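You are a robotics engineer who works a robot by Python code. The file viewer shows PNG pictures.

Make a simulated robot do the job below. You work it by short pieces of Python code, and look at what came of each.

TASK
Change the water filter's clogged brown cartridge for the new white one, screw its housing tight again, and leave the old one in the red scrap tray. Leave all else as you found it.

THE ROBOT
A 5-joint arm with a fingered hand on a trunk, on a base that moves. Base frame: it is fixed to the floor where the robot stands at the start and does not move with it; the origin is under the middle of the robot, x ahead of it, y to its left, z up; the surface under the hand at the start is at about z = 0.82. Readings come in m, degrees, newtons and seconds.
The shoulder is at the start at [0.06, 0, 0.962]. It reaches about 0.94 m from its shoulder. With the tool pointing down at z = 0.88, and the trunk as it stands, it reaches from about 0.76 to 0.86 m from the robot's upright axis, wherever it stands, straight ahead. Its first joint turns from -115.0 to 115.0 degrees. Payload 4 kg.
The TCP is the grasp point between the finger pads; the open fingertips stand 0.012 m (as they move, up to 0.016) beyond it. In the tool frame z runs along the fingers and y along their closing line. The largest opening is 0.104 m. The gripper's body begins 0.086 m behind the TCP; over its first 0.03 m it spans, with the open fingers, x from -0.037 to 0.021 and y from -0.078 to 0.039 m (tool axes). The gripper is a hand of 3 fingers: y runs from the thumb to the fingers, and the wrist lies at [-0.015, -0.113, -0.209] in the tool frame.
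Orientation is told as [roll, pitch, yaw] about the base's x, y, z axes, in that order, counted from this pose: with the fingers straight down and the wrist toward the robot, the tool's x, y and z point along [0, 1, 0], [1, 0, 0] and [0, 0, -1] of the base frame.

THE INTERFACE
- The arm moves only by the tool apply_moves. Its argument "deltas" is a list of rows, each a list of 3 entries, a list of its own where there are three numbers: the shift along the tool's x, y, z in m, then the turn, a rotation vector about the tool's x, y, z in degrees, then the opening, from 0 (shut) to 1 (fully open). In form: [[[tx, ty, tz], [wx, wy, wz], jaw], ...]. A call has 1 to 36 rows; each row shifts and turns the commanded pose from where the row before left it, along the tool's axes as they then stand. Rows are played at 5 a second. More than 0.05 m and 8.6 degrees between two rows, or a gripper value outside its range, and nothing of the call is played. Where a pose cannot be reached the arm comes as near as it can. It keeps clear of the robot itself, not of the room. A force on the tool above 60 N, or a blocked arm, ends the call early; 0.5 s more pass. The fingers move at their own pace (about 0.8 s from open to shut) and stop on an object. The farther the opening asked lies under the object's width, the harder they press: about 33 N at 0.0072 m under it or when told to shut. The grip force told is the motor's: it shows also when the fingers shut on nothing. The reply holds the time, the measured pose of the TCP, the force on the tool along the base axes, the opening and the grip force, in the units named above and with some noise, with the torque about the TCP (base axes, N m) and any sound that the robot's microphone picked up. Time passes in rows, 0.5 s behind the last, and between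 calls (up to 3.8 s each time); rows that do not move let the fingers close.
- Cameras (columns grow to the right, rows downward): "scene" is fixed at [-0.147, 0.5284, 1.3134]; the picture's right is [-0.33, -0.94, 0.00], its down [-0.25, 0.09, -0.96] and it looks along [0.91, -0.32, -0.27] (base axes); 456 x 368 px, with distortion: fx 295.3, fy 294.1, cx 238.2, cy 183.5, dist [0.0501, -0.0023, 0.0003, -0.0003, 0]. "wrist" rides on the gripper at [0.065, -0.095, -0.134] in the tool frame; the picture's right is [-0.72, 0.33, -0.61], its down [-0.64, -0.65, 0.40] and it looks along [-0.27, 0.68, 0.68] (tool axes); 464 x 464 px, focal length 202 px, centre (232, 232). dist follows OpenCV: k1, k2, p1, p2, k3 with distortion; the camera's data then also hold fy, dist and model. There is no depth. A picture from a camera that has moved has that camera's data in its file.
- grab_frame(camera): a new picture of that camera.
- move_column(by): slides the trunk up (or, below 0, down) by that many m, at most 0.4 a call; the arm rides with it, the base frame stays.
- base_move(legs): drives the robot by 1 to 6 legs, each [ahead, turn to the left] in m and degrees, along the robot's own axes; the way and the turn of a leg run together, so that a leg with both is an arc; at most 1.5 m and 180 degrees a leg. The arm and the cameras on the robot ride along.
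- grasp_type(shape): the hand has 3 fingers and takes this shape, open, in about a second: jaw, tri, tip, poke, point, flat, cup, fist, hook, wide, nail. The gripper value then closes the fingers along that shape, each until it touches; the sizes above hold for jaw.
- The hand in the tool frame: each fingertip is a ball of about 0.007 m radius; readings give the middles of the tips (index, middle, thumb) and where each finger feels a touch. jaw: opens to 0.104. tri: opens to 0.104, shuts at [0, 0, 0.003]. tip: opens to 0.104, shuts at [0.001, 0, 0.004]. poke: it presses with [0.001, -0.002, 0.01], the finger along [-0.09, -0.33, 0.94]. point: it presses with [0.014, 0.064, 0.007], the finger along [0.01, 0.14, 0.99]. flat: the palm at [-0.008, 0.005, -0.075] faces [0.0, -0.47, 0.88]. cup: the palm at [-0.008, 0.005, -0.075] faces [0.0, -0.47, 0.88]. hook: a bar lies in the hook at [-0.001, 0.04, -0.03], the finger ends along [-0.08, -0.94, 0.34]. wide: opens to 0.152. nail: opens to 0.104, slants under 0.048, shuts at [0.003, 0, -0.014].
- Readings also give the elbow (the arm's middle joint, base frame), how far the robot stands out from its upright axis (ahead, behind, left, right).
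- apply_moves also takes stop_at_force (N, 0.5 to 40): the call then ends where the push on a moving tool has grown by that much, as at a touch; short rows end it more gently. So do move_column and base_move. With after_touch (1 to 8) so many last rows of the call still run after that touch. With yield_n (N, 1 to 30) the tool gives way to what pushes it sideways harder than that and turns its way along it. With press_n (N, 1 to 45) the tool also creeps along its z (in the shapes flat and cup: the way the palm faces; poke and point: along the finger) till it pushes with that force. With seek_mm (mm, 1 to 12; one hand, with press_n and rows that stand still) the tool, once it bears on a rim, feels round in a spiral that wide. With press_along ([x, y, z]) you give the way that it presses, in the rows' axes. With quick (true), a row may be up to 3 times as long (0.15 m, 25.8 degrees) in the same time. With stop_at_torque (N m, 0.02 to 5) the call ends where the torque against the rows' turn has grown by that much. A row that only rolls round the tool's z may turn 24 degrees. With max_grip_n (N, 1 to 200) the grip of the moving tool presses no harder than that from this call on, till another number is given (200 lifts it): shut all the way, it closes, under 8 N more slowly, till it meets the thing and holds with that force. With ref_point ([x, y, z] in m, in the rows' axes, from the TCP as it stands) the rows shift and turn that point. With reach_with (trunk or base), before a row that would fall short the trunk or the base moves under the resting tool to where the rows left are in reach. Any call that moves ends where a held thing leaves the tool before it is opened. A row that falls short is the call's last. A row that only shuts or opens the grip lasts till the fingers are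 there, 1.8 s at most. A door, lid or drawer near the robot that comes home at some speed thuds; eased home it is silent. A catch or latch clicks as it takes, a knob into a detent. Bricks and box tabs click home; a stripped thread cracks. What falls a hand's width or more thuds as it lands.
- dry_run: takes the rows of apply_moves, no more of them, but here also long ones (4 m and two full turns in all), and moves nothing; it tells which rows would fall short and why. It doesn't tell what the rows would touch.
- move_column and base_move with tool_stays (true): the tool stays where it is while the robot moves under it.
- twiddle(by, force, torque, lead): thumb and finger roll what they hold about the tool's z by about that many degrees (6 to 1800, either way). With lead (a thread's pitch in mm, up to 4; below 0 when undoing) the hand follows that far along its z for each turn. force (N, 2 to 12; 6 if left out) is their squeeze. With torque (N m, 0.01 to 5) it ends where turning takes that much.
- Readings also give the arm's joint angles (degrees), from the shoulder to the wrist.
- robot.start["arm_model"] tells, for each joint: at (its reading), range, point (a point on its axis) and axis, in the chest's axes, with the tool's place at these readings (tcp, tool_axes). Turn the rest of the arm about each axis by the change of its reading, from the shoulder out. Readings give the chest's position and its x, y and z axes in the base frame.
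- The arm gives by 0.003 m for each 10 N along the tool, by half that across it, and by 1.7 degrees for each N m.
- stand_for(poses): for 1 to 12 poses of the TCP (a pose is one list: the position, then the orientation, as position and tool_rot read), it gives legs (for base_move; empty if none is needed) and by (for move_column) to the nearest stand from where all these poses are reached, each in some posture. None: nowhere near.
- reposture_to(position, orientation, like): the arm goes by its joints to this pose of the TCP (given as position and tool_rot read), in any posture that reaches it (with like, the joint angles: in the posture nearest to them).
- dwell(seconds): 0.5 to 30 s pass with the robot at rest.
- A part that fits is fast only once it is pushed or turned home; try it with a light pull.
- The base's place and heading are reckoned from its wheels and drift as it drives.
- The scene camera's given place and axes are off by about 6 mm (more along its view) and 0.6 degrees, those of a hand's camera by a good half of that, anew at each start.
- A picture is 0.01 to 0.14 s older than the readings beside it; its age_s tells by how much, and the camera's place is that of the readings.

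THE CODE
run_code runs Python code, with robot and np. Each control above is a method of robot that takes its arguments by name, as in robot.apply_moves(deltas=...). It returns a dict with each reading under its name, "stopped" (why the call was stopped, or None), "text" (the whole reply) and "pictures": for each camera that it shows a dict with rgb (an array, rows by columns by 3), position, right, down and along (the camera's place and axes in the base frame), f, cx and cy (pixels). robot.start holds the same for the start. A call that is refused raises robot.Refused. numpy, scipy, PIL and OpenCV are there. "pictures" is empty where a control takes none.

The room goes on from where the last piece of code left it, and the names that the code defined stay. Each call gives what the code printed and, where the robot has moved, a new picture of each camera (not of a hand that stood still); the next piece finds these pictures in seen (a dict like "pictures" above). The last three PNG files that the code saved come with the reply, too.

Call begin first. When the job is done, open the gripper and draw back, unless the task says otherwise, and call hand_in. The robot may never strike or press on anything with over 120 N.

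Request:
begin()

```text
The code runs in /workdir/runs/start0.
t: 0.0
position: [0.5854, -0.3358, 1.0191]
tool_rot: [0.2, 0.0, -34.2]
force: [-0.6, -0.3, -0.4]
torque: [0.02, 0.02, 0.02]
width: 0.1036
finger_force: 0.0
shape: jaw
fingertips: [[0.0059, 0.0579, 0.0028], [-0.0103, 0.0584, 0.0041], [-0.0007, -0.0586, 0.0013]]
joint angles: [34.0, 20.8, 0.0, 81.3, 0.0, 40.9, 0.3]
elbow: [0.1897, -0.0873, 1.2677]
trunk travel left (down, up): [-0.475, 0.515]
robot x, y, heading: [-0.0007, -0.0035, 0.0]
stands out: [0.648, 0.286, 0.326, 0.395]
chest position: [0.0005, -0.0002, 0.9624]
chest axes: [[1.0, 0.0, 0.0], [0.0, 1.0, 0.0], [0.0, 0.0, 1.0]]
at 0 s; pictures: scene, wrist
```

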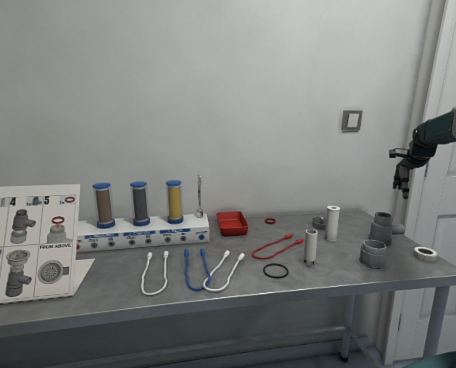

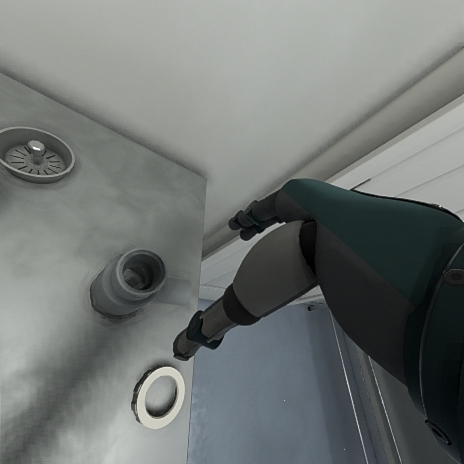

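```python
from PIL import Image
import cv2, json
s=robot.start
for k,v in s.items():
    if k not in('pictures','text'): print(k, v)
for c,p in s['pictures'].items():
    print(c,{k:v for k,v in p.items() if k!='rgb'})
im=s['pictures']['scene']['rgb']
def save(im,name,box=None,sc=3):
    if box: im=im[box[1]:box[3],box[0]:box[2]]
    Image.fromarray(cv2.resize(im,None,fx=sc,fy=sc,interpolation=cv2.INTER_CUBIC)).save(name)
save(im,'a.png',(0,160,240,330),5)
save(im,'b.png',(210,160,456,330),5)
```

```text
stopped None
t 0.0
position [0.5854, -0.3358, 1.0191]
tool_rot [0.2, 0.0, -34.2]
force [-0.6, -0.3, -0.4]
torque [0.02, 0.02, 0.02]
width 0.1036
finger_force 0.0
shape jaw
fingertips [[0.0059, 0.0579, 0.0028], [-0.0103, 0.0584, 0.0041], [-0.0007, -0.0586, 0.0013]]
joint angles [34.0, 20.8, 0.0, 81.3, 0.0, 40.9, 0.3]
elbow [0.1897, -0.0873, 1.2677]
trunk travel left (down, up) [-0.475, 0.515]
robot x, y, heading [-0.0007, -0.0035, 0.0]
stands out [0.648, 0.286, 0.326, 0.395]
chest position [0.0005, -0.0002, 0.9624]
chest axes [[1.0, 0.0, 0.0], [0.0, 1.0, 0.0], [0.0, 0.0, 1.0]]
arm_model {'at': [34.0, 20.76, 0.0, 81.29, -0.01, 40.95, 0.31], 'range': [[-112.0, 112.0], [-18.0, 155.0], [0.0, 0.0], [2.0, 147.0], [0.0, 0.0], [-115.0, 115.0], [-172.0, 172.0]], 'point': [[0.06, 0.0, -0.0999], [0.06, 0.0, 0.0001], [0.0899, -0.0202, 0.0953], [0.1886, -0.0868, 0.3042], [0.2871, -0.1532, 0.317], [0.4826, -0.2851, 0.2667], [0.5176, -0.3087, 0.2108]], 'axis': [[0.0, 0.0, -1.0], [0.5592, 0.829, 0.0], [0.0, 0.0, 0.0], [0.5592, 0.829, 0.0], [0.0, 0.0, 0.0], [0.5592, 0.829, 0.0], [0.499, -0.3366, -0.7986]], 'slides': [False, False, False, False, False, False, False], 'tcp': [0.5853, -0.3359, 0.0576], 'tool_axes': [[0.5628, 0.8266, 0.0033], [0.8266, -0.5628, 0.0001], [0.0019, 0.0026, -1.0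]]}
scene {'position': array([-0.147 ,  0.5284,  1.3134]), 'right': array([-0.3337, -0.9427,  0.    ]), 'down': array([-0.2522,  0.0893, -0.9635]), 'along': array([ 0.9083, -0.3216, -0.2675]), 'f': 295.3, 'cx': 238.2, 'cy': 183.5, 'fy': 294.1, 'dist': array([ 0.0501, -0.0023,  0.0003, -0.0003,  0.    ]), 'model': 'radial', 'age_s': 0.111}
wrist {'position': array([ 0.542 , -0.2284,  1.1528]), 'right': array([-0.136 , -0.7802,  0.6106]), 'down': array([-0.8996, -0.1608, -0.4059]), 'along': array([ 0.4149, -0.6045, -0.68  ]), 'f': 201.9, 'cx': 232.0, 'cy': 232.0, 'age_s': 0.092}
at 0 s; pictures: a.png, b.png
```

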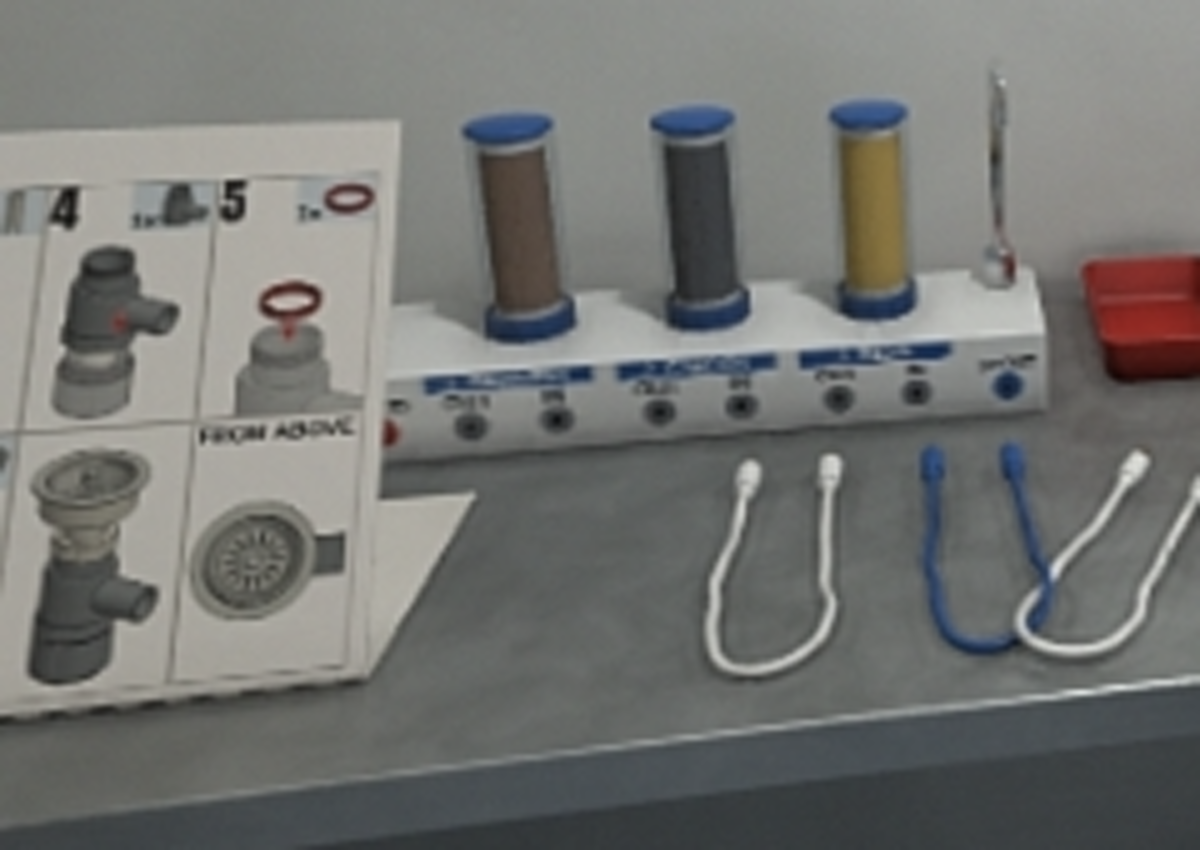

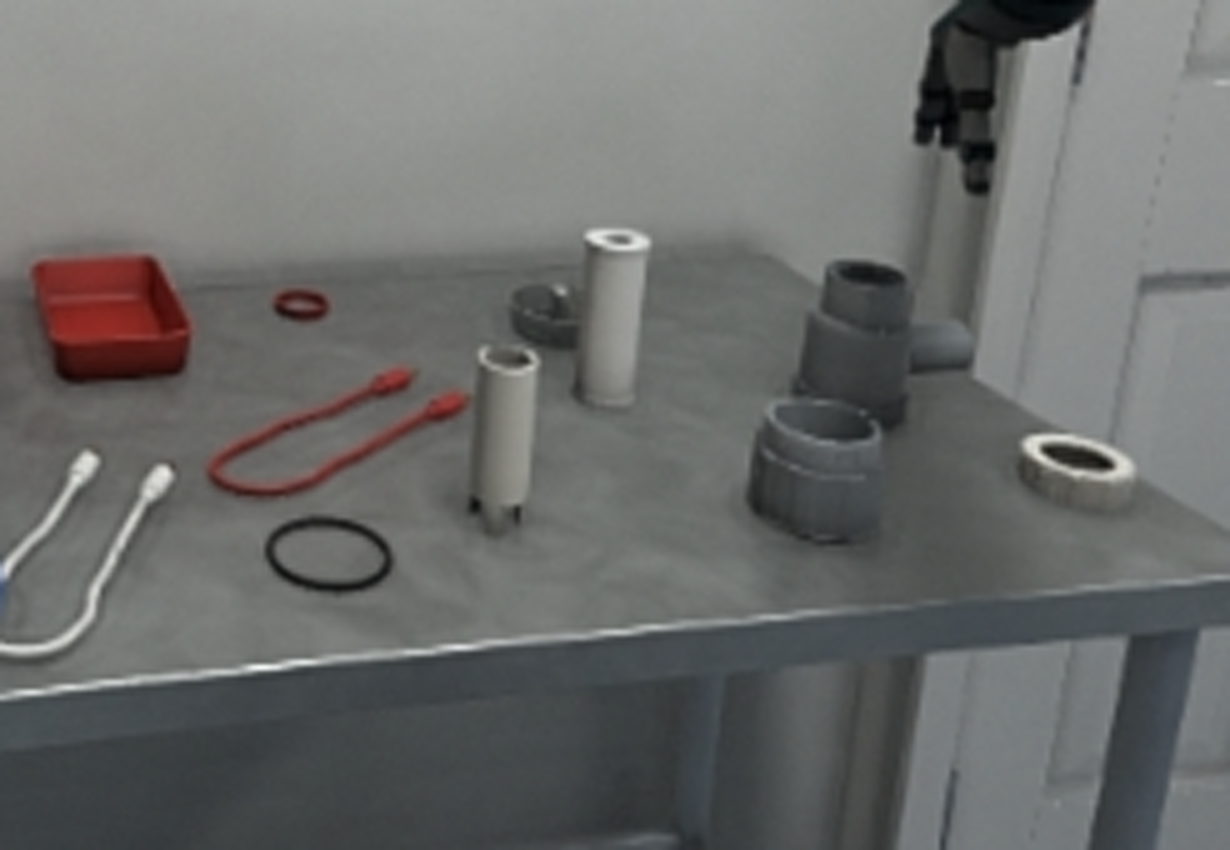

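```python
from scipy.spatial.transform import Rotation as Rot
def ray(p,u,v):
    if 'dist' in p:
        K=np.array([[p['f'],0,p['cx']],[0,p['fy'],p['cy']],[0,0,1]])
        x,y=cv2.undistortPoints(np.array([[[u,v]]],float),K,np.array(p['dist']))[0,0]
    else:
        x,y=(u-p['cx'])/p['f'],(v-p['cy'])/p['f']
    d=np.array(p['along'])+x*np.array(p['right'])+y*np.array(p['down'])
    return np.array(p['position']),d/np.linalg.norm(d)
def onz(p,u,v,z):
    o,d=ray(p,u,v); return o+d*(z-o[2])/d[2]
def proj(p,X):
    X=np.atleast_2d(X)-np.array(p['position'])
    c=np.stack([X@p['right'],X@p['down'],X@p['along']],1)
    if 'dist' in p:
        K=np.array([[p['f'],0,p['cx']],[0,p['fy'],p['cy']],[0,0,1]])
        return cv2.projectPoints(c,np.zeros(3),np.zeros(3),K,np.array(p['dist']))[0][:,0]
    return np.stack([p['cx']+p['f']*c[:,0]/c[:,2],p['cy']+p['f']*c[:,1]/c[:,2]],1)
S0=s['pictures']['scene']
np.set_printoptions(precision=4,suppress=True)
def A(u,v): return (u/5-0.4, 160+v/5-0.4)
def B(u,v): return (210+u/5-0.4,160+v/5-0.4)
for n,uv,z in [('filter front R bottom',A(1045,410),.82),('filter front L bottom',A(385,462),.82),('white cart base',B(606,396),.82),('tube',B(497,520),.82),('tray FL',B(62,380),.82),('tray FR',B(183,374),.82),
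  ('table front1',A(0,830),.82),('table front2',B(1230,578),.82),('table back R',B(750,245),.82),('card R',A(368,678),.82),('card back',A(475,492),.82),('card L',A(0,718),.82),('oring',B(328,553),.82),('trap',B(850,405),.82),('cup',B(815,510),.82),
  ('brown base',A(531,325),.87),('grey base',A(708,313),.87),('yellow base',A(877,302),.87)]:
    print(n,onz(S0,*uv,z))
print(robot.dwell(seconds=0.5)['text'])
```

```text
filter front R bottom [0.8153 0.3021 0.82  ]
filter front L bottom [0.8945 0.7365 0.82  ]
white cart base [ 0.688  -0.1317  0.82  ]
tube [0.5635 0.0407 0.82  ]
tray FL [0.8469 0.242  0.82  ]
tray FR [0.8259 0.1513 0.82  ]
table front1 [0.578  0.8403 0.82  ]
table front2 [ 0.3763 -0.3266  0.82  ]
table back R [ 0.9146 -0.459   0.82  ]
card R [0.6395 0.7074 0.82  ]
card back [0.8295 0.6764 0.82  ]
card L [0.6706 0.8705 0.82  ]
oring [0.5641 0.158  0.82  ]
trap [ 0.6192 -0.2904  0.82  ]
cup [ 0.51   -0.1565  0.82  ]
brown base [0.9835 0.6487 0.87  ]
grey base [0.9622 0.5258 0.87  ]
yellow base [0.9404 0.4029 0.87  ]
t: 0.5
position: [0.5854, -0.3359, 1.0192]
tool_rot: [0.2, 0.0, -34.3]
force: [-0.7, 0.1, -0.1]
mean force: [-0.26, -0.23, -0.25]
torque: [0.0, 0.04, -0.01]
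width: 0.1036
finger_force: 0.2
shape: jaw
fingertips: [[0.0059, 0.0579, 0.0028], [-0.0103, 0.0584, 0.0041], [-0.0007, -0.0586, 0.0013]]
joint angles: [34.0, 20.7, 0.0, 81.3, 0.0, 40.9, 0.3]
elbow: [0.1897, -0.0873, 1.2677]
trunk travel left (down, up): [-0.475, 0.515]
robot x, y, heading: [-0.0007, -0.0035, 0.0]
stands out: [0.648, 0.286, 0.326, 0.395]
chest position: [0.0005, -0.0002, 0.9624]
chest axes: [[1.0, 0.0, 0.0], [0.0, 1.0, 0.0], [0.0, 0.0, 1.0]]
at 1 s; pictures: scene, wrist
```

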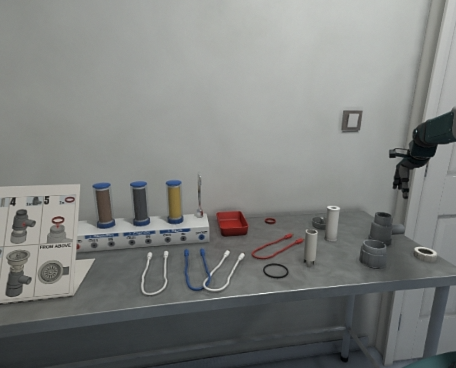

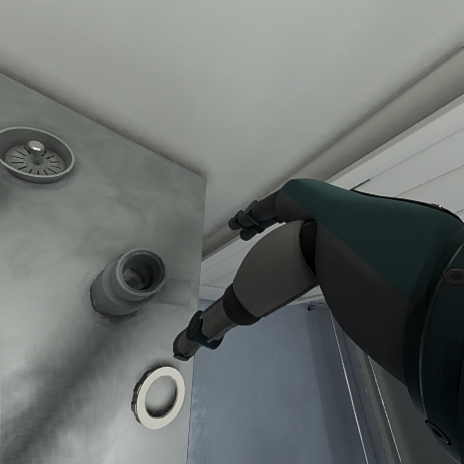

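```python
AM=s['arm_model']
R0=np.array([[0,1,0],[1,0,0],[0,0,-1.]]).T
def rotm(rpy): return Rot.from_euler('xyz',rpy,degrees=True).as_matrix()@R0
def rpy(R): return Rot.from_matrix(R@R0.T).as_euler('xyz',degrees=True)
JI=[0,1,3,5,6]
def fk_c(q):
    p=np.array(AM['tcp']); R=np.array(AM['tool_axes']).T
    U,_,Vt=np.linalg.svd(R); R=U@Vt
    for k in range(4,-1,-1):
        j=JI[k]; ax=np.array(AM['axis'][j]); ax/=np.linalg.norm(ax); pt=np.array(AM['point'][j])
        M=Rot.from_rotvec(ax*np.radians(q[k]-AM['at'][j])).as_matrix()
        p=pt+M@(p-pt); R=M@R
    return p,R
last=robot.dwell(seconds=0.5)
def chest(r=None):
    r=r or last
    C=np.array(r['chest axes']).T; U,_,Vt=np.linalg.svd(C)
    return np.array(r['chest position']),U@Vt
def fk(q,r=None):
    c,C=chest(r); p,R=fk_c(q); return c+C@p,C@R
def qnow(r=None): return np.array((r or last)['joint angles'])[JI]
p,R=fk(qnow()); print(p,rpy(R)); print(rotm(last['tool_rot']),R)
im=seen['scene']['rgb']
fr=[robot.grab_frame(camera='scene') for i in range(6)]
print(fr[0].keys())
av=np.mean([f['pictures']['scene']['rgb'] for f in fr],0).astype(np.uint8)
save(av,'a.png',(70,170,210,260),9)
save(av,'b.png',(0,170,120,310),7)
```

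```text
[ 0.5859 -0.3362  1.0196] [  0.1807  -0.006  -34.2415]
[[ 0.5621  0.8271  0.002 ]
 [ 0.8271 -0.5621  0.0029]
 [ 0.0035 -0.     -1.    ]] [[ 0.5627  0.8267  0.0019]
 [ 0.8267 -0.5627  0.0025]
 [ 0.0032  0.0001 -1.    ]]
dict_keys(['stopped', 'text', 'taken', 'pictures'])
at 1 s; pictures: scene, wrist, a.png, b.png
```

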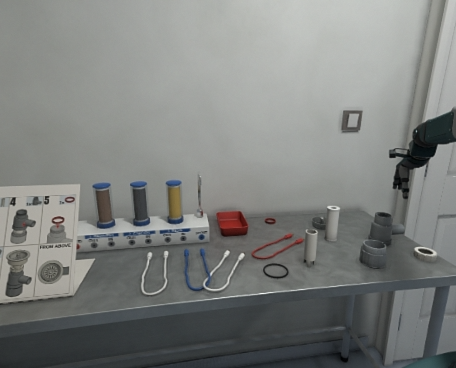

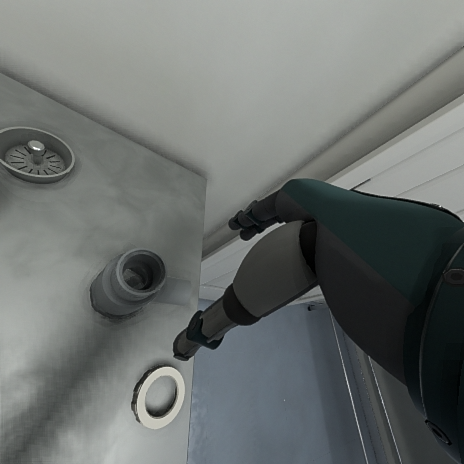

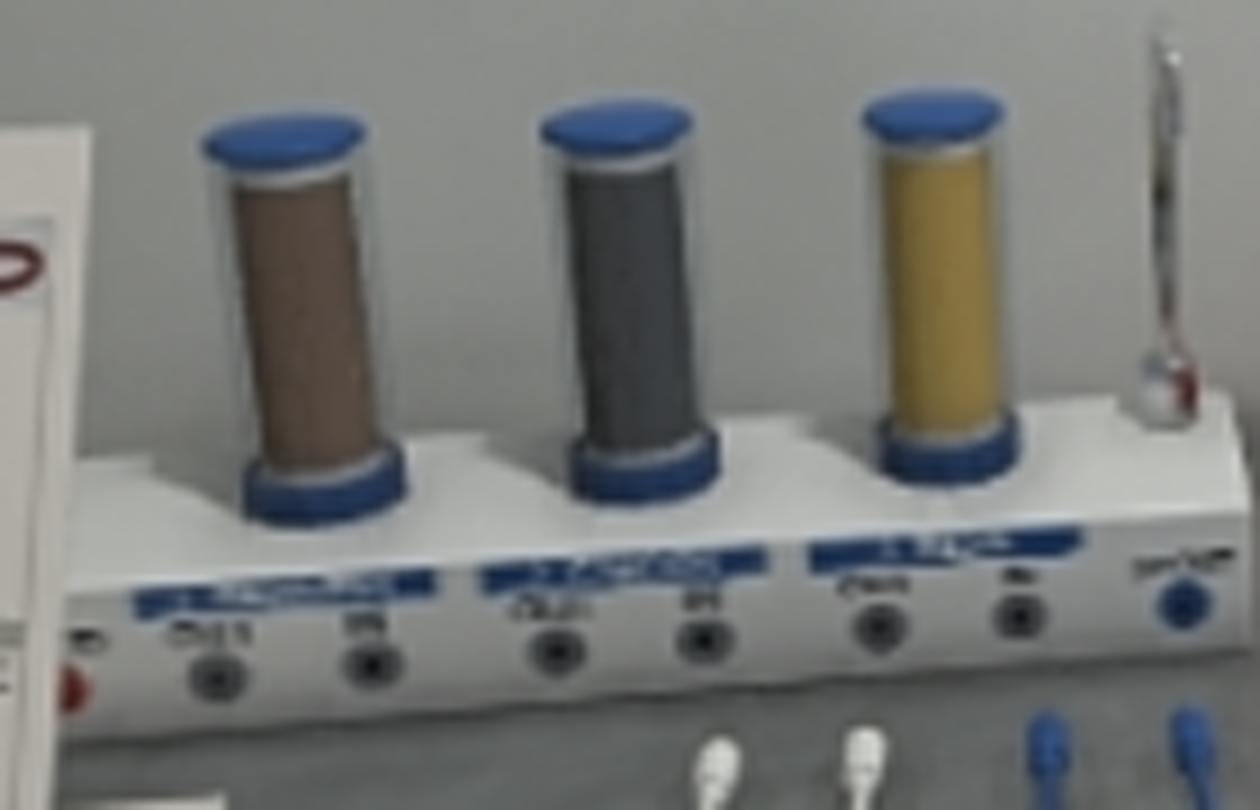

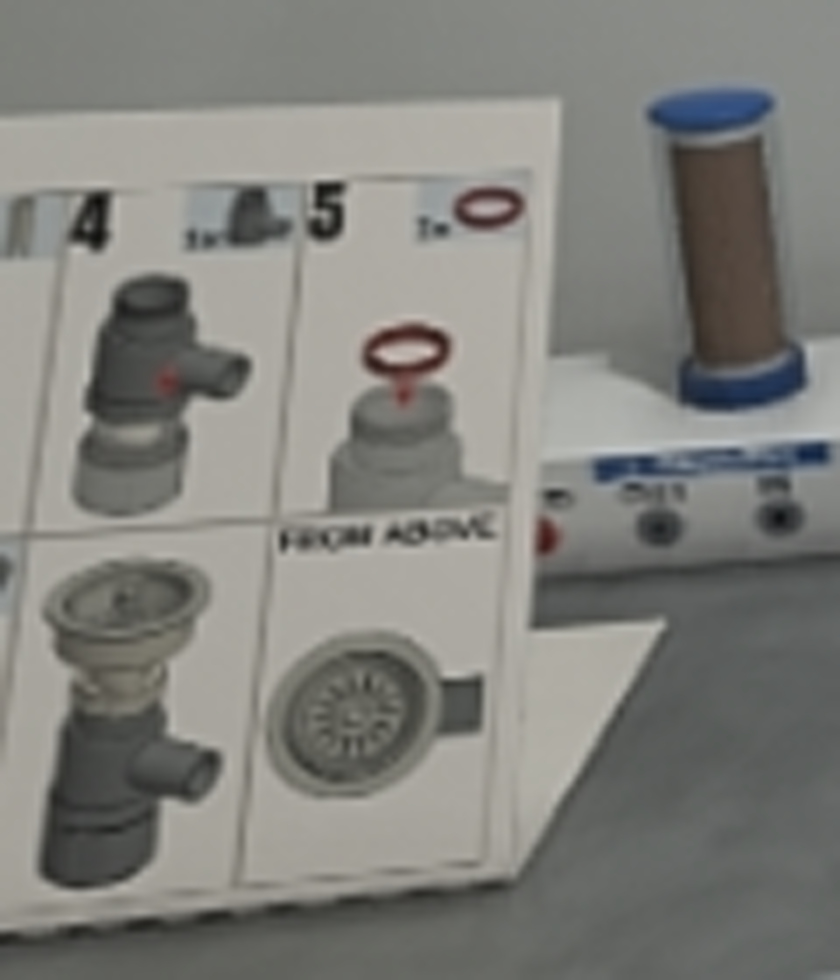

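```python
from scipy.optimize import least_squares
QLO=np.array([-112,-18,2,-115,-172.]);QHI=np.array([112,155,147,115,172.])
def show(r,full=False):
    ks=['stopped','t','position','tool_rot','force','mean force','torque','width','finger_force','joint angles']
    print(' | '.join(f"{k}:{r[k]}" for k in ks if k in r and r[k] is not None))
    known=set(ks)|{'text','pictures','shape','fingertips','elbow','trunk travel left (down, up)','robot x, y, heading','stands out','chest position','chest axes'}
    ex={k:v for k,v in r.items() if k not in known}
    if ex: print('   ',ex)
    if full: print(r['text'])
LOG=[]
def upd(r,q=False):
    global last
    last=r; LOG.append({k:v for k,v in r.items() if k!='pictures'})
    if not q: show(r)
    return r
def ik(P,vt=(0,0,1),vw=(0,0,-1),q0=None,pt=(0,0,0),r=None):
    # tool point pt at P, tool vector vt along world vector vw
    q0=qnow() if q0 is None else np.array(q0,float)
    vt=np.array(vt,float);vt/=np.linalg.norm(vt);vw=np.array(vw,float);vw/=np.linalg.norm(vw);pt=np.array(pt,float)
    def f(q):
        p,R=fk(q,r); return np.r_[(p+R@pt-P),0.3*(R@vt-vw)]
    so=least_squares(f,np.clip(q0,QLO+.01,QHI-.01),bounds=(QLO,QHI),xtol=1e-12,ftol=1e-12,gtol=1e-14)
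    return so.x,np.linalg.norm(so.fun)
def rows_from(poses,jaw,p0=None,R0_=None):
    p,R=(fk(qnow()) if p0 is None else (p0,R0_))
    rows=[]
    for i,(pn,Rn) in enumerate(poses):
        j=jaw[i] if hasattr(jaw,'__len__') else jaw
        rows.append([(R.T@(pn-p)).tolist(),Rot.from_matrix(R.T@Rn).as_rotvec(degrees=True).tolist(),float(j)])
        p,R=pn,Rn
    return rows
JAW=1.0
def play(rows,q=False,**kw):
    r=None
    for i in range(0,len(rows),36):
        r=upd(robot.apply_moves(deltas=rows[i:i+36],**kw),q)
        if r['stopped']: break
    return r
def jpath(q1,q0=None,ds=0.035,da=6):
    q0=qnow() if q0 is None else q0
    n=1
    while True:
        ps=[fk(q0+(q1-q0)*k/n) for k in range(n+1)]
        if all(np.linalg.norm(a[0]-b[0])<=ds and Rot.from_matrix(a[1].T@b[1]).magnitude()<=np.radians(da) for a,b in zip(ps,ps[1:])): return ps[1:]
        n+=1
def goq(q1,jaw=None,ds=0.035,da=6,**kw):
    return play(rows_from(jpath(np.array(q1,float),None,ds,da),JAW if jaw is None else jaw),**kw)
def snap(cam='wrist',n=3):
    fr=[robot.grab_frame(camera=cam)['pictures'][cam] for i in range(n)]
    p=dict(fr[-1]); p['rgb']=np.mean([f['rgb'] for f in fr],0).round().astype(np.uint8); return p
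r=upd(robot.move_column(by=0.2)); 
q,e=ik(np.array([0.62,0.0,1.2])); print(q,e)
r=goq(q); print(r['text'])
V1=snap(); save(V1['rgb'],'a.png',None,2.5)
```

```text
t:4.0 | position:[0.5855, -0.3353, 1.2183] | tool_rot:[0.2, 0.0, -34.2] | force:[0.7, 0.8, -0.7] | torque:[0.01, -0.01, -0.01] | width:0.1036 | finger_force:0.0 | joint angles:[34.0, 20.7, 0.0, 81.1, 0.0, 41.1, 0.3]
[ 1.7078 10.4401 98.2761 34.2902 -0.0003] 5.874042942540426e-16
t:6.8 | position:[0.6215, -0.0038, 1.198] | tool_rot:[-0.1, 0.3, -1.9] | force:[0.0, 0.6, 0.8] | torque:[0.0, 0.02, 0.01] | width:0.1036 | finger_force:0.0 | joint angles:[1.9, 10.8, 0.0, 97.9, 0.0, 34.6, 0.0]
    {"joints allow a turn about the tool's z of": [0.0, 0.0]}
t: 6.8
position: [0.6215, -0.0038, 1.198]
tool_rot: [-0.1, 0.3, -1.9]
force: [0.0, 0.6, 0.8]
torque: [0.0, 0.02, 0.01]
width: 0.1036
finger_force: 0.0
shape: jaw
fingertips: [[0.0059, 0.0579, 0.0028], [-0.0103, 0.0584, 0.0041], [-0.0007, -0.0586, 0.0013]]
joint angles: [1.9, 10.8, 0.0, 97.9, 0.0, 34.6, 0.0]
elbow: [0.1619, -0.004, 1.4862]
joints allow a turn about the tool's z of: [0.0, 0.0]
trunk travel left (down, up): [-0.675, 0.315]
robot x, y, heading: [-0.0007, -0.0035, 0.0]
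stands out: [0.697, 0.286, 0.326, 0.326]
chest position: [0.0003, 0.0016, 1.1605]
chest axes: [[1.0, 0.0, 0.0], [0.0, 1.0, 0.0], [0.0, 0.0, 1.0]]
at 7 s; pictures: scene, wrist, a.png
```

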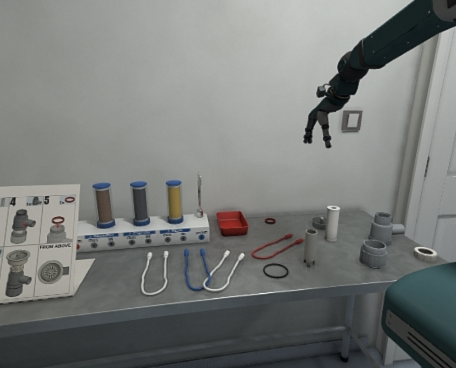

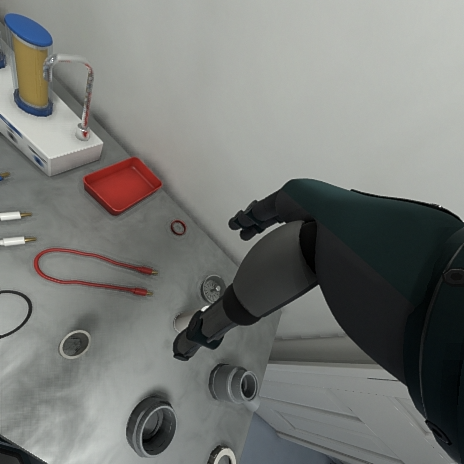

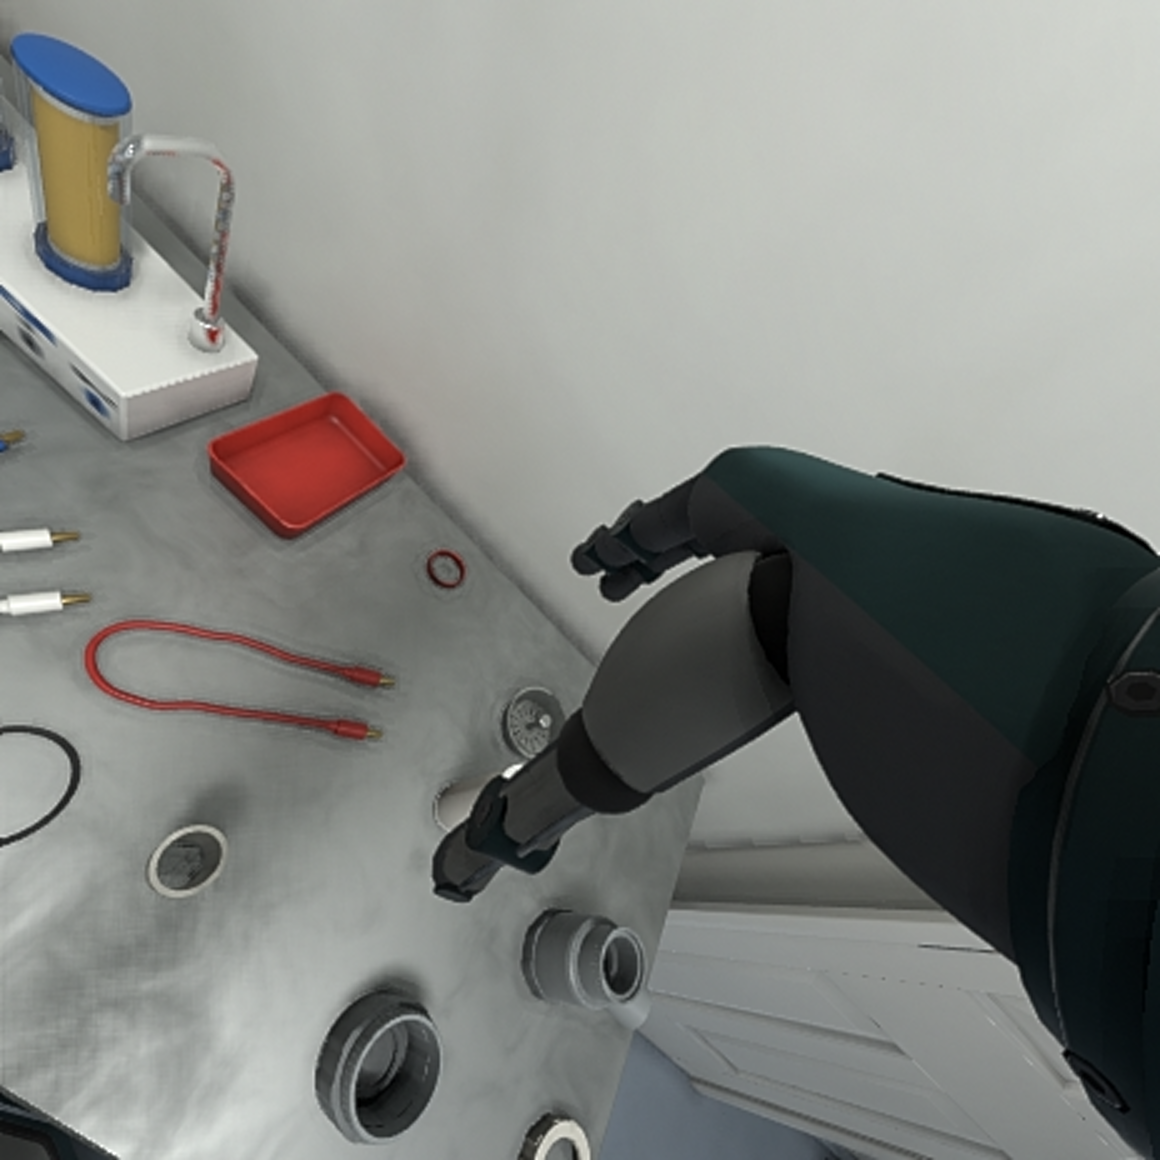

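```python
q,e=ik(np.array([0.66,0.42,1.22])); print(q,e)
r=goq(q); print(r['stands out'])
V2=snap(); save(V2['rgb'],'a.png',None,2.5)
q,e=ik(np.array([0.5,0.62,1.22])); print(q,e)
r=goq(q); print(r['stands out'])
V3=snap(); save(V3['rgb'],'b.png',None,2.5)
q,e=ik(np.array([0.18,0.55,1.22])); print(q,e)
r=goq(q); print(r['stands out'])
V4=snap(); save(V4['rgb'],'c.png',None,2.5)
```

```text
[-33.7214  44.6539  42.7528  55.5997  -0.0003] 5.027222018900063e-16
t:10.0 | position:[0.6569, 0.4197, 1.2174] | tool_rot:[0.1, -0.2, 33.7] | force:[-0.1, 0.0, -0.2] | torque:[0.0, 0.02, -0.02] | width:0.1036 | finger_force:0.0 | joint angles:[-33.9, 44.0, 0.0, 44.0, 0.0, 54.8, 0.3]
    {"joints allow a turn about the tool's z of": [0.0, 0.0]}
[0.731, 0.286, 0.469, 0.326]
[-53.53    61.1243  12.2844  69.4953   0.0387] 0.0006044524706736802
t:12.2 | position:[0.5, 0.6172, 1.2204] | tool_rot:[-0.2, -0.1, 53.7] | force:[1.0, -0.7, -1.0] | torque:[-0.02, 0.0, 0.05] | width:0.1036 | finger_force:0.0 | joint angles:[-53.4, 57.7, 0.0, 19.0, 0.0, 66.3, -0.4]
    {"joints allow a turn about the tool's z of": [0.0, 0.0]}
[0.56, 0.286, 0.678, 0.326]
[-76.3369  10.1653  95.4168  37.4118  -0.005 ] 4.553908860127497e-16
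t:15.3 | position:[0.1747, 0.5517, 1.2203] | tool_rot:[0.1, -0.2, 76.6] | force:[0.0, 0.6, 0.1] | torque:[0.0, 0.03, -0.02] | width:0.1036 | finger_force:0.1 | joint angles:[-76.7, 10.3, 0.0, 95.5, 0.0, 37.0, 0.2]
    {"joints allow a turn about the tool's z of": [0.0, 0.0]}
[0.286, 0.286, 0.625, 0.326]
at 15 s; pictures: scene, wrist, a.png, b.png, c.png
```

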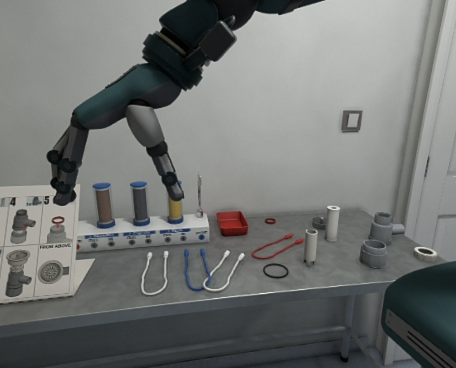

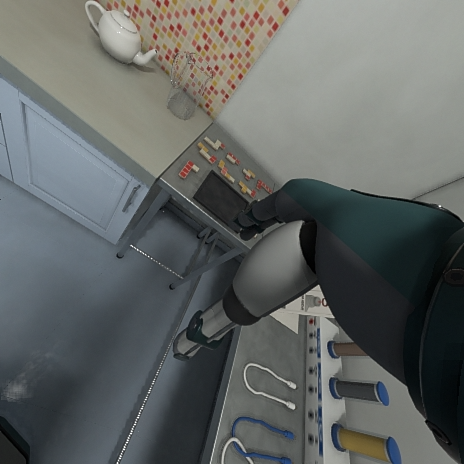

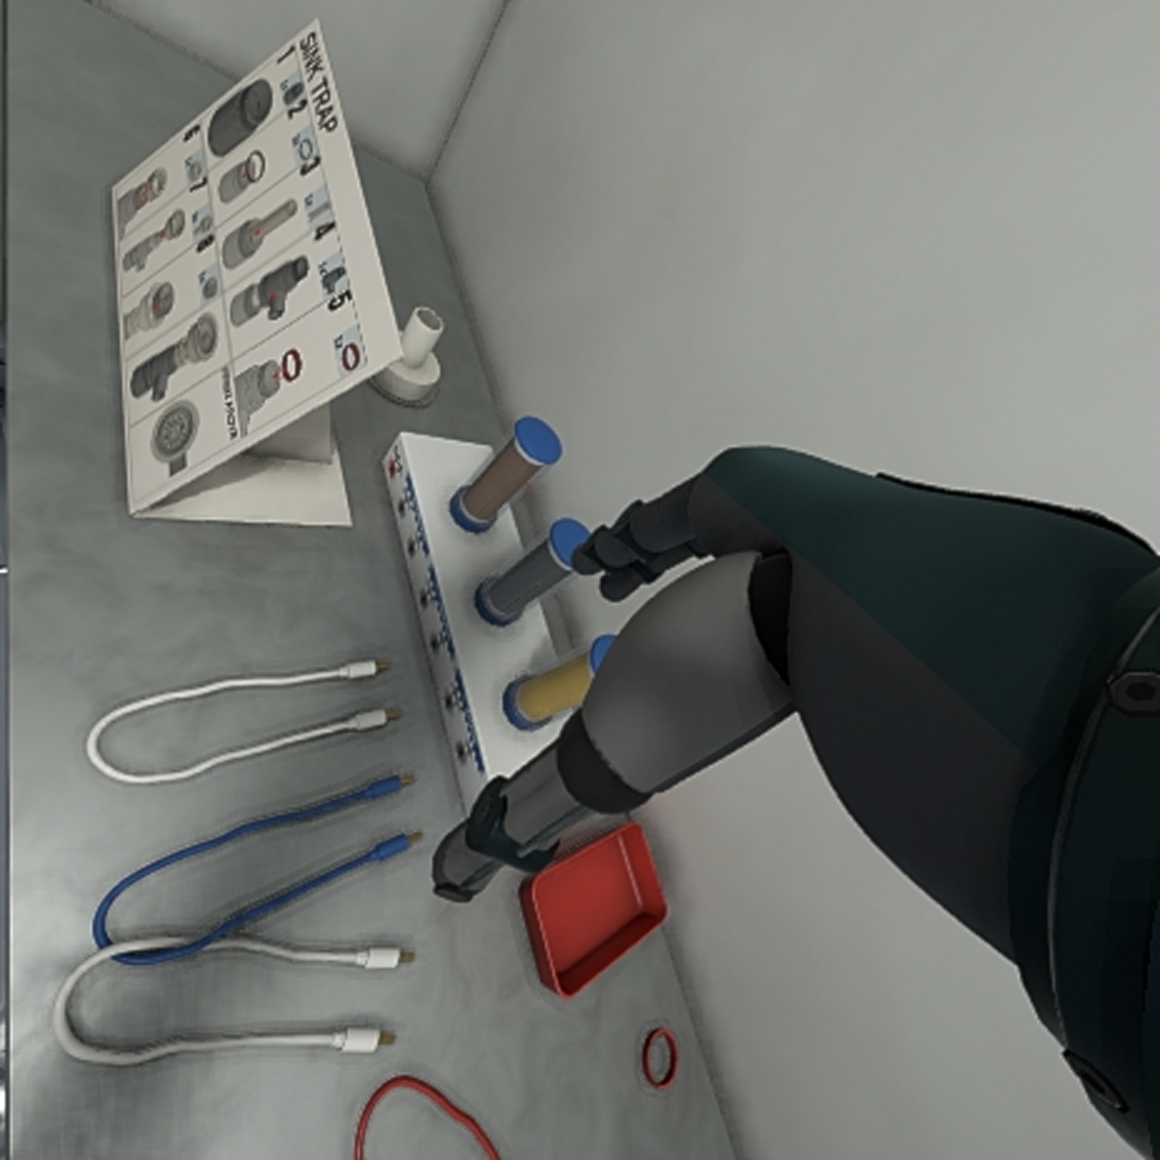

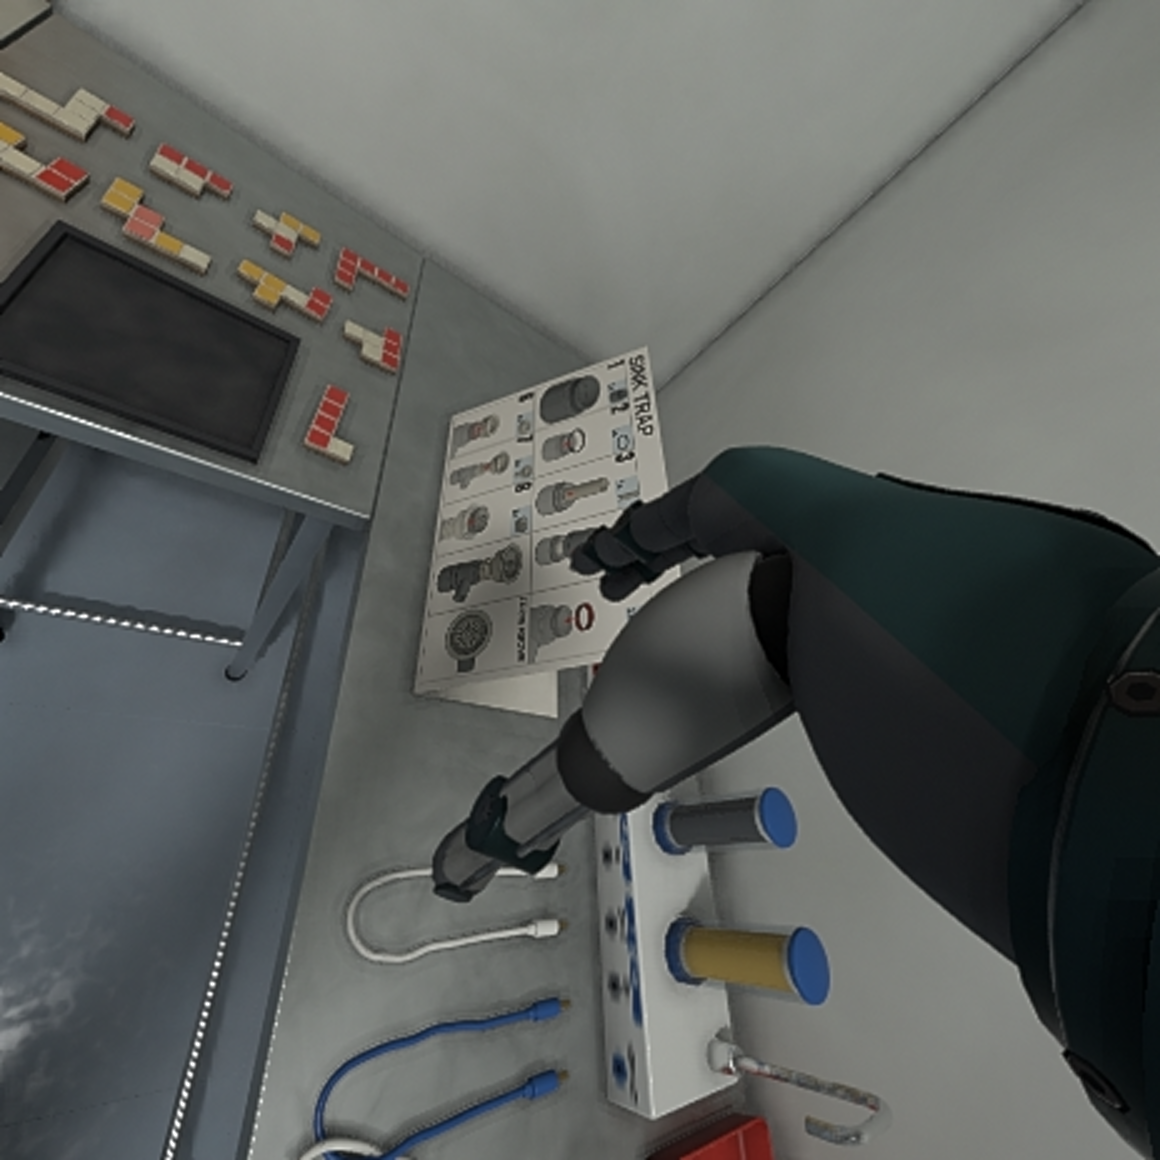

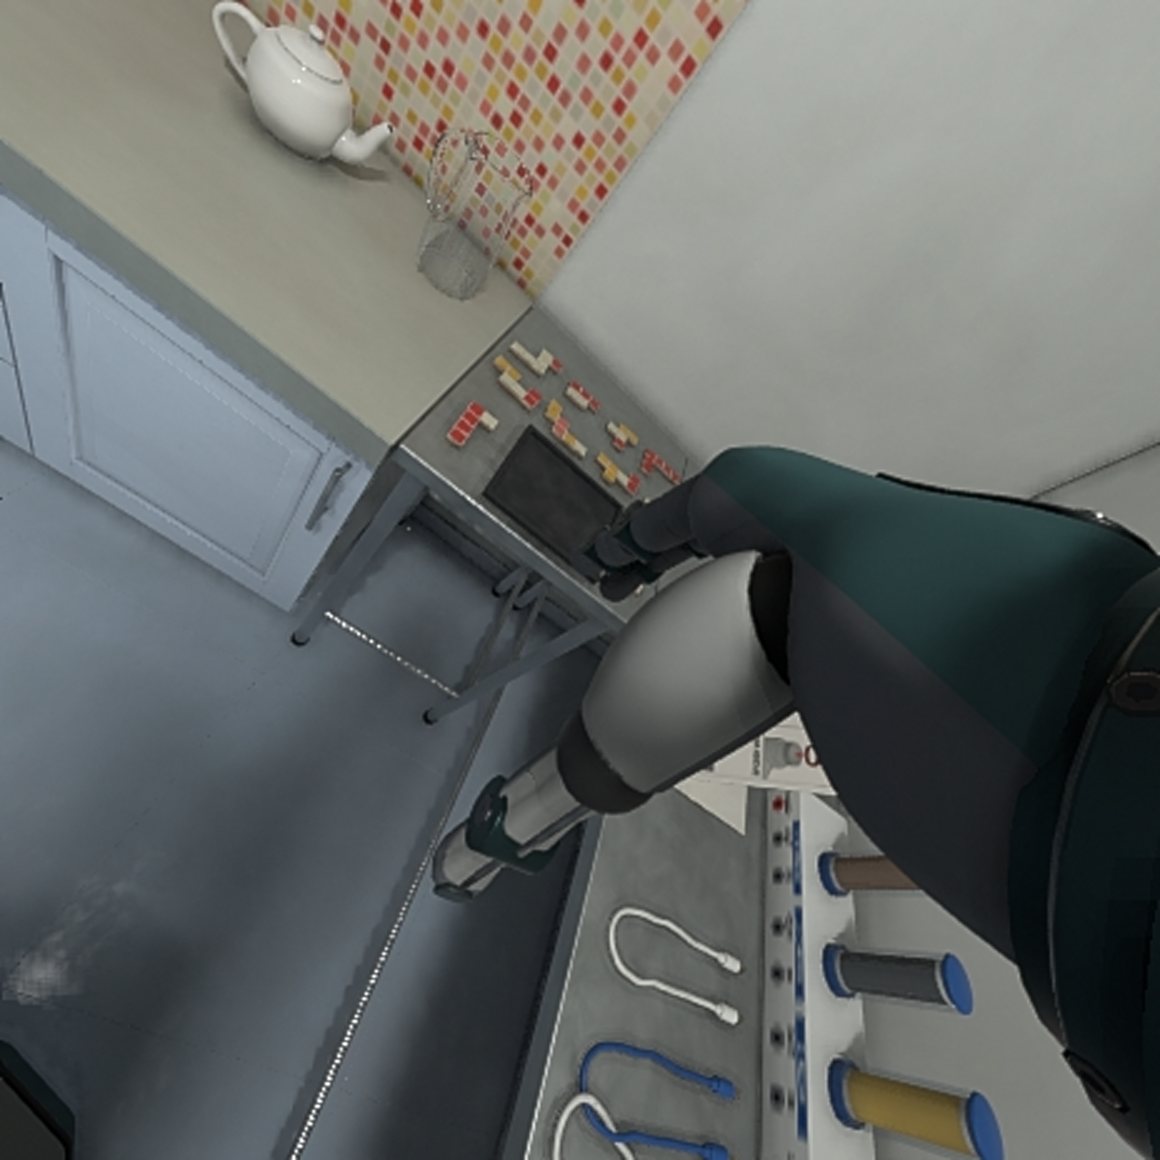

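```python
def tri(obs):
    Am=np.zeros((3,3));b=np.zeros(3);rs=[]
    for p,(u,v) in obs:
        o,d=ray(p,u,v);M=np.eye(3)-np.outer(d,d);Am+=M;b+=M@o;rs.append((o,M))
    X=np.linalg.solve(Am,b); return X,np.array([np.linalg.norm(M@(X-o)) for o,M in rs])
def W(u,v,sc=2.5,o=(0,0)): return (o[0]+(u+.5)/sc-.5,o[1]+(v+.5)/sc-.5)
ta=np.array([0.985,-0.172,0]);tb=np.array([0.172,0.985,0])
def rep(n,X,e=''): print(n,X,'a,b=',round(X@ta,3),round(X@tb,3),e)
Z=lambda u,v:W(u,v,9,(70,170))
rep('brown cap',*tri([(S0,Z(284,138)),(V2,W(538,441))]))
rep('grey cap',*tri([(S0,Z(617,124)),(V3,W(778,817)),(V4,W(957,984))]))
rep('yellow cap',*tri([(S0,Z(933,113)),(V3,W(808,965)),(V1,W(72,73))]))
rep('card top R',*tri([(S0,A(400,122)),(V2,W(402,357))]))
rep('card top L',*tri([(V3,W(647,347)),(V2,W(318,19))]))
rep('card bot R',*tri([(S0,A(368,678)),(V2,W(130,515)),(V3,W(415,692))]))
rep('card back R',*tri([(S0,A(475,492)),(V2,W(351,525)),(V3,W(557,716))]))
rep('filter top FR',*tri([(S0,Z(1247,510)),(V1,W(122,399)),(V3,W(652,1117))]))
rep('filter bot FR',*tri([(S0,Z(1250,650)),(V1,W(125,440)),(V3,W(609,1103))]))
rep('tray back L',*tri([(S0,B(33,262)),(V1,W(340,392)),(V2,W(636,822))]))
rep('tray front R',*tri([(S0,B(190,330)),(V1,W(290,535)),(V2,W(563,996))]))
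rep('tray front L',*tri([(S0,B(55,340)),(V1,W(208,445)),(V2,W(522,885))]))
rep('tray back R',*tri([(S0,B(153,256)),(V1,W(406,460)),(V2,W(667,912))]))
rep('table corner inner',onz(V3,*W(368,517),.82)); rep('side table edge',onz(V3,*W(0,392),.82)); rep('side table end',onz(V4,*W(400,445),.82))
rep('front edge',onz(V3,*W(252,1150),.82));rep('wall',onz(V2,*W(430,183),.82));rep('wall',onz(V2,*W(735,1150),.82))
rep('rail',*tri([(V3,W(240,643)),(V4,W(455,693))]))
for z in (.1,.15,.2): rep('rail long',onz(V3,*W(172,1150),z));rep('rail long',onz(V4,*W(296,1150),z))
rep('leg',onz(V4,*W(430,718),0));rep('leg',onz(V4,*W(299,640),0))
print(onz(V4,*W(75,1120),.3),onz(V4,*W(5,1045),.3), onz(V1,*W(0,1090),.9))
```

```text
brown cap [0.8977 0.6392 1.0462] a,b= 0.774 0.784 [0.001 0.001]
grey cap [0.8852 0.5271 1.0409] a,b= 0.781 0.671 [0.0038 0.0029 0.0029]
yellow cap [0.8678 0.4113 1.0413] a,b= 0.784 0.554 [0.0018 0.0018 0.0004]
card top R [0.7482 0.6759 1.0923] a,b= 0.621 0.794 [0.0012 0.0012]
card top L [0.8289 1.0994 1.0838] a,b= 0.627 1.226 [0.0013 0.0013]
card bot R [0.6045 0.7034 0.8419] a,b= 0.474 0.797 [0.0039 0.0018 0.0041]
card back R [0.7856 0.6727 0.8414] a,b= 0.658 0.798 [0.003  0.0014 0.0039]
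filter top FR [0.788  0.3072 0.8915] a,b= 0.723 0.438 [0.002  0.0023 0.0004]
filter bot FR [0.788  0.3062 0.8332] a,b= 0.724 0.437 [0.0029 0.001  0.0025]
tray back L [0.9676 0.2296 0.8687] a,b= 0.914 0.393 [0.0022 0.0019 0.0018]
tray front R [0.7944 0.1555 0.8672] a,b= 0.756 0.29 [0.0037 0.0061 0.0026]
tray front L [0.8081 0.2558 0.8682] a,b= 0.752 0.391 [0.0036 0.0057 0.0073]
tray back R [0.9538 0.13   0.8672] a,b= 0.917 0.292 [0.0011 0.0009 0.0012]
table corner inner [0.5604 0.9227 0.82  ] a,b= 0.393 1.005 
side table edge [0.2557 0.9724 0.82  ] a,b= 0.085 1.002 
side table end [0.1008 0.991  0.82  ] a,b= -0.071 0.993 
front edge [0.4854 0.3939 0.82  ] a,b= 0.41 0.471 
wall [1.2042 1.4006 0.82  ] a,b= 0.945 1.587 
wall [ 0.9422 -0.1281  0.82  ] a,b= 0.95 0.036 
rail [0.5125 0.9755 0.1813] a,b= 0.337 1.049 [0.0011 0.0011]
rail long [0.505  0.1909 0.1   ] a,b= 0.465 0.275 
rail long [0.5247 0.1699 0.1   ] a,b= 0.488 0.258 
rail long [0.5005 0.2063 0.15  ] a,b= 0.457 0.289 
rail long [0.5073 0.182  0.15  ] a,b= 0.468 0.267 
rail long [0.4959 0.2218 0.2   ] a,b= 0.45 0.304 
rail long [0.49   0.1942 0.2   ] a,b= 0.449 0.276 
leg [0.5312 0.9599 0.    ] a,b= 0.358 1.037 
leg [0.1438 1.0207 0.    ] a,b= -0.034 1.03 
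[0.1795 0.2437 0.3   ] [0.0715 0.3045 0.3   ] [0.4421 0.0469 0.9   ]
at 15 s; pictures: none, as the robot has not moved
```

```python
q=qnow(); 
for roll in (90,-90,150,-150):
    p,R=fk(np.array([-85,0,100,60,roll])); print(roll,p,R@np.array([-0.27,0.68,0.68]), p+R@np.array([0.065,-0.095,-0.134]))
```

```text
90 [0.0692 0.4899 1.2595] [ 0.1396  0.0597 -0.9872] [0.0743 0.4944 1.436 ]
-90 [0.1371 0.4554 1.2492] [-0.0828  0.5886 -0.8027] [0.1221 0.3391 1.3813]
150 [0.1017 0.5087 1.2674] [-0.1584  0.1038 -0.9807] [0.1576 0.4743 1.4314]
-150 [0.1356 0.4915 1.2622] [-0.2696  0.3683 -0.8885] [0.1814 0.3966 1.404 ]
at 15 s; pictures: none, as the robot has not moved
```

```python
r=goq([-105,-10,110,45,150],da=8)
V5=snap(); save(V5['rgb'],'a.png',None,2); print(V5['position'],V5['along'])
r=goq([-105,-10,110,45,-150],da=8)
V6=snap(); save(V6['rgb'],'b.png',None,2); print(V6['position'],V6['along'])
def ortho(views,z,a0,a1,b0,b1,res):
    aa=np.arange(a1,a0,-res);bb=np.arange(b1,b0,-res)
    Aa,Bb=np.meshgrid(aa,bb,indexing='ij');X=Aa[...,None]*ta+Bb[...,None]*tb;X[...,2]=z
    outs=[]
    for p in views:
        uv=proj(p,X.reshape(-1,3)).reshape(*Aa.shape,2).astype(np.float32)
        bad=((X-p['position'])@p['along'])<0.02; uv[bad]=-10
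        o=cv2.remap(p['rgb'],uv[...,0],uv[...,1],cv2.INTER_LINEAR)
        st=0.1 if res<0.002 else 0.2
        for a in np.arange(np.ceil(a0/st)*st,a1,st):
            y=int((a1-a)/res);cv2.line(o,(0,y),(o.shape[1],y),(0,255,0),1);cv2.putText(o,f'{a:.1f}',(2,y-2),0,.4,(255,255,0))
        for b in np.arange(np.ceil(b0/st)*st,b1,st):
            x=int((b1-b)/res);cv2.line(o,(x,0),(x,o.shape[0]),(0,255,0),1);cv2.putText(o,f'{b:.1f}',(x+2,12),0,.4,(255,255,0))
        outs.append(o)
    return outs
Image.fromarray(np.hstack(ortho([V5,V6],0,-1.4,.8,-.8,1.4,.004))).save('c.png')
```

```text
t:19.1 | position:[-0.072, 0.4839, 1.3078] | tool_rot:[38.8, 62.8, -14.4] | force:[-0.7, 0.0, 0.6] | torque:[0.0, 0.01, 0.02] | width:0.1036 | finger_force:0.0 | joint angles:[-104.7, -9.9, 0.0, 109.6, 0.0, 45.3, 150.0]
    {"joints allow a turn about the tool's z of": [0.0, 0.0]}
[0.0039 0.4289 1.4585] [-0.2438  0.2868 -0.9264]
t:26.6 | position:[-0.0308, 0.4732, 1.2926] | tool_rot:[-44.3, 54.2, -153.3] | force:[0.3, -0.1, 0.2] | torque:[-0.06, -0.02, -0.01] | width:0.1036 | finger_force:0.1 | joint angles:[-105.2, -9.9, 0.0, 109.8, 0.0, 45.4, -134.3]
    {"joints allow a turn about the tool's z of": [0.0, 0.0]}
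t:27.3 | position:[-0.0372, 0.4776, 1.2976] | tool_rot:[-38.9, 62.8, -136.0] | force:[-0.2, -0.5, -0.1] | torque:[0.01, -0.03, 0.02] | width:0.1036 | finger_force:0.1 | joint angles:[-105.2, -10.2, 0.0, 110.2, 0.0, 45.0, -149.9]
    {"joints allow a turn about the tool's z of": [0.0, 0.0]}
[0.0478 0.3721 1.4108] [-0.4379  0.4596 -0.7727]
at 27 s; pictures: scene, wrist, a.png, b.png, c.png
```

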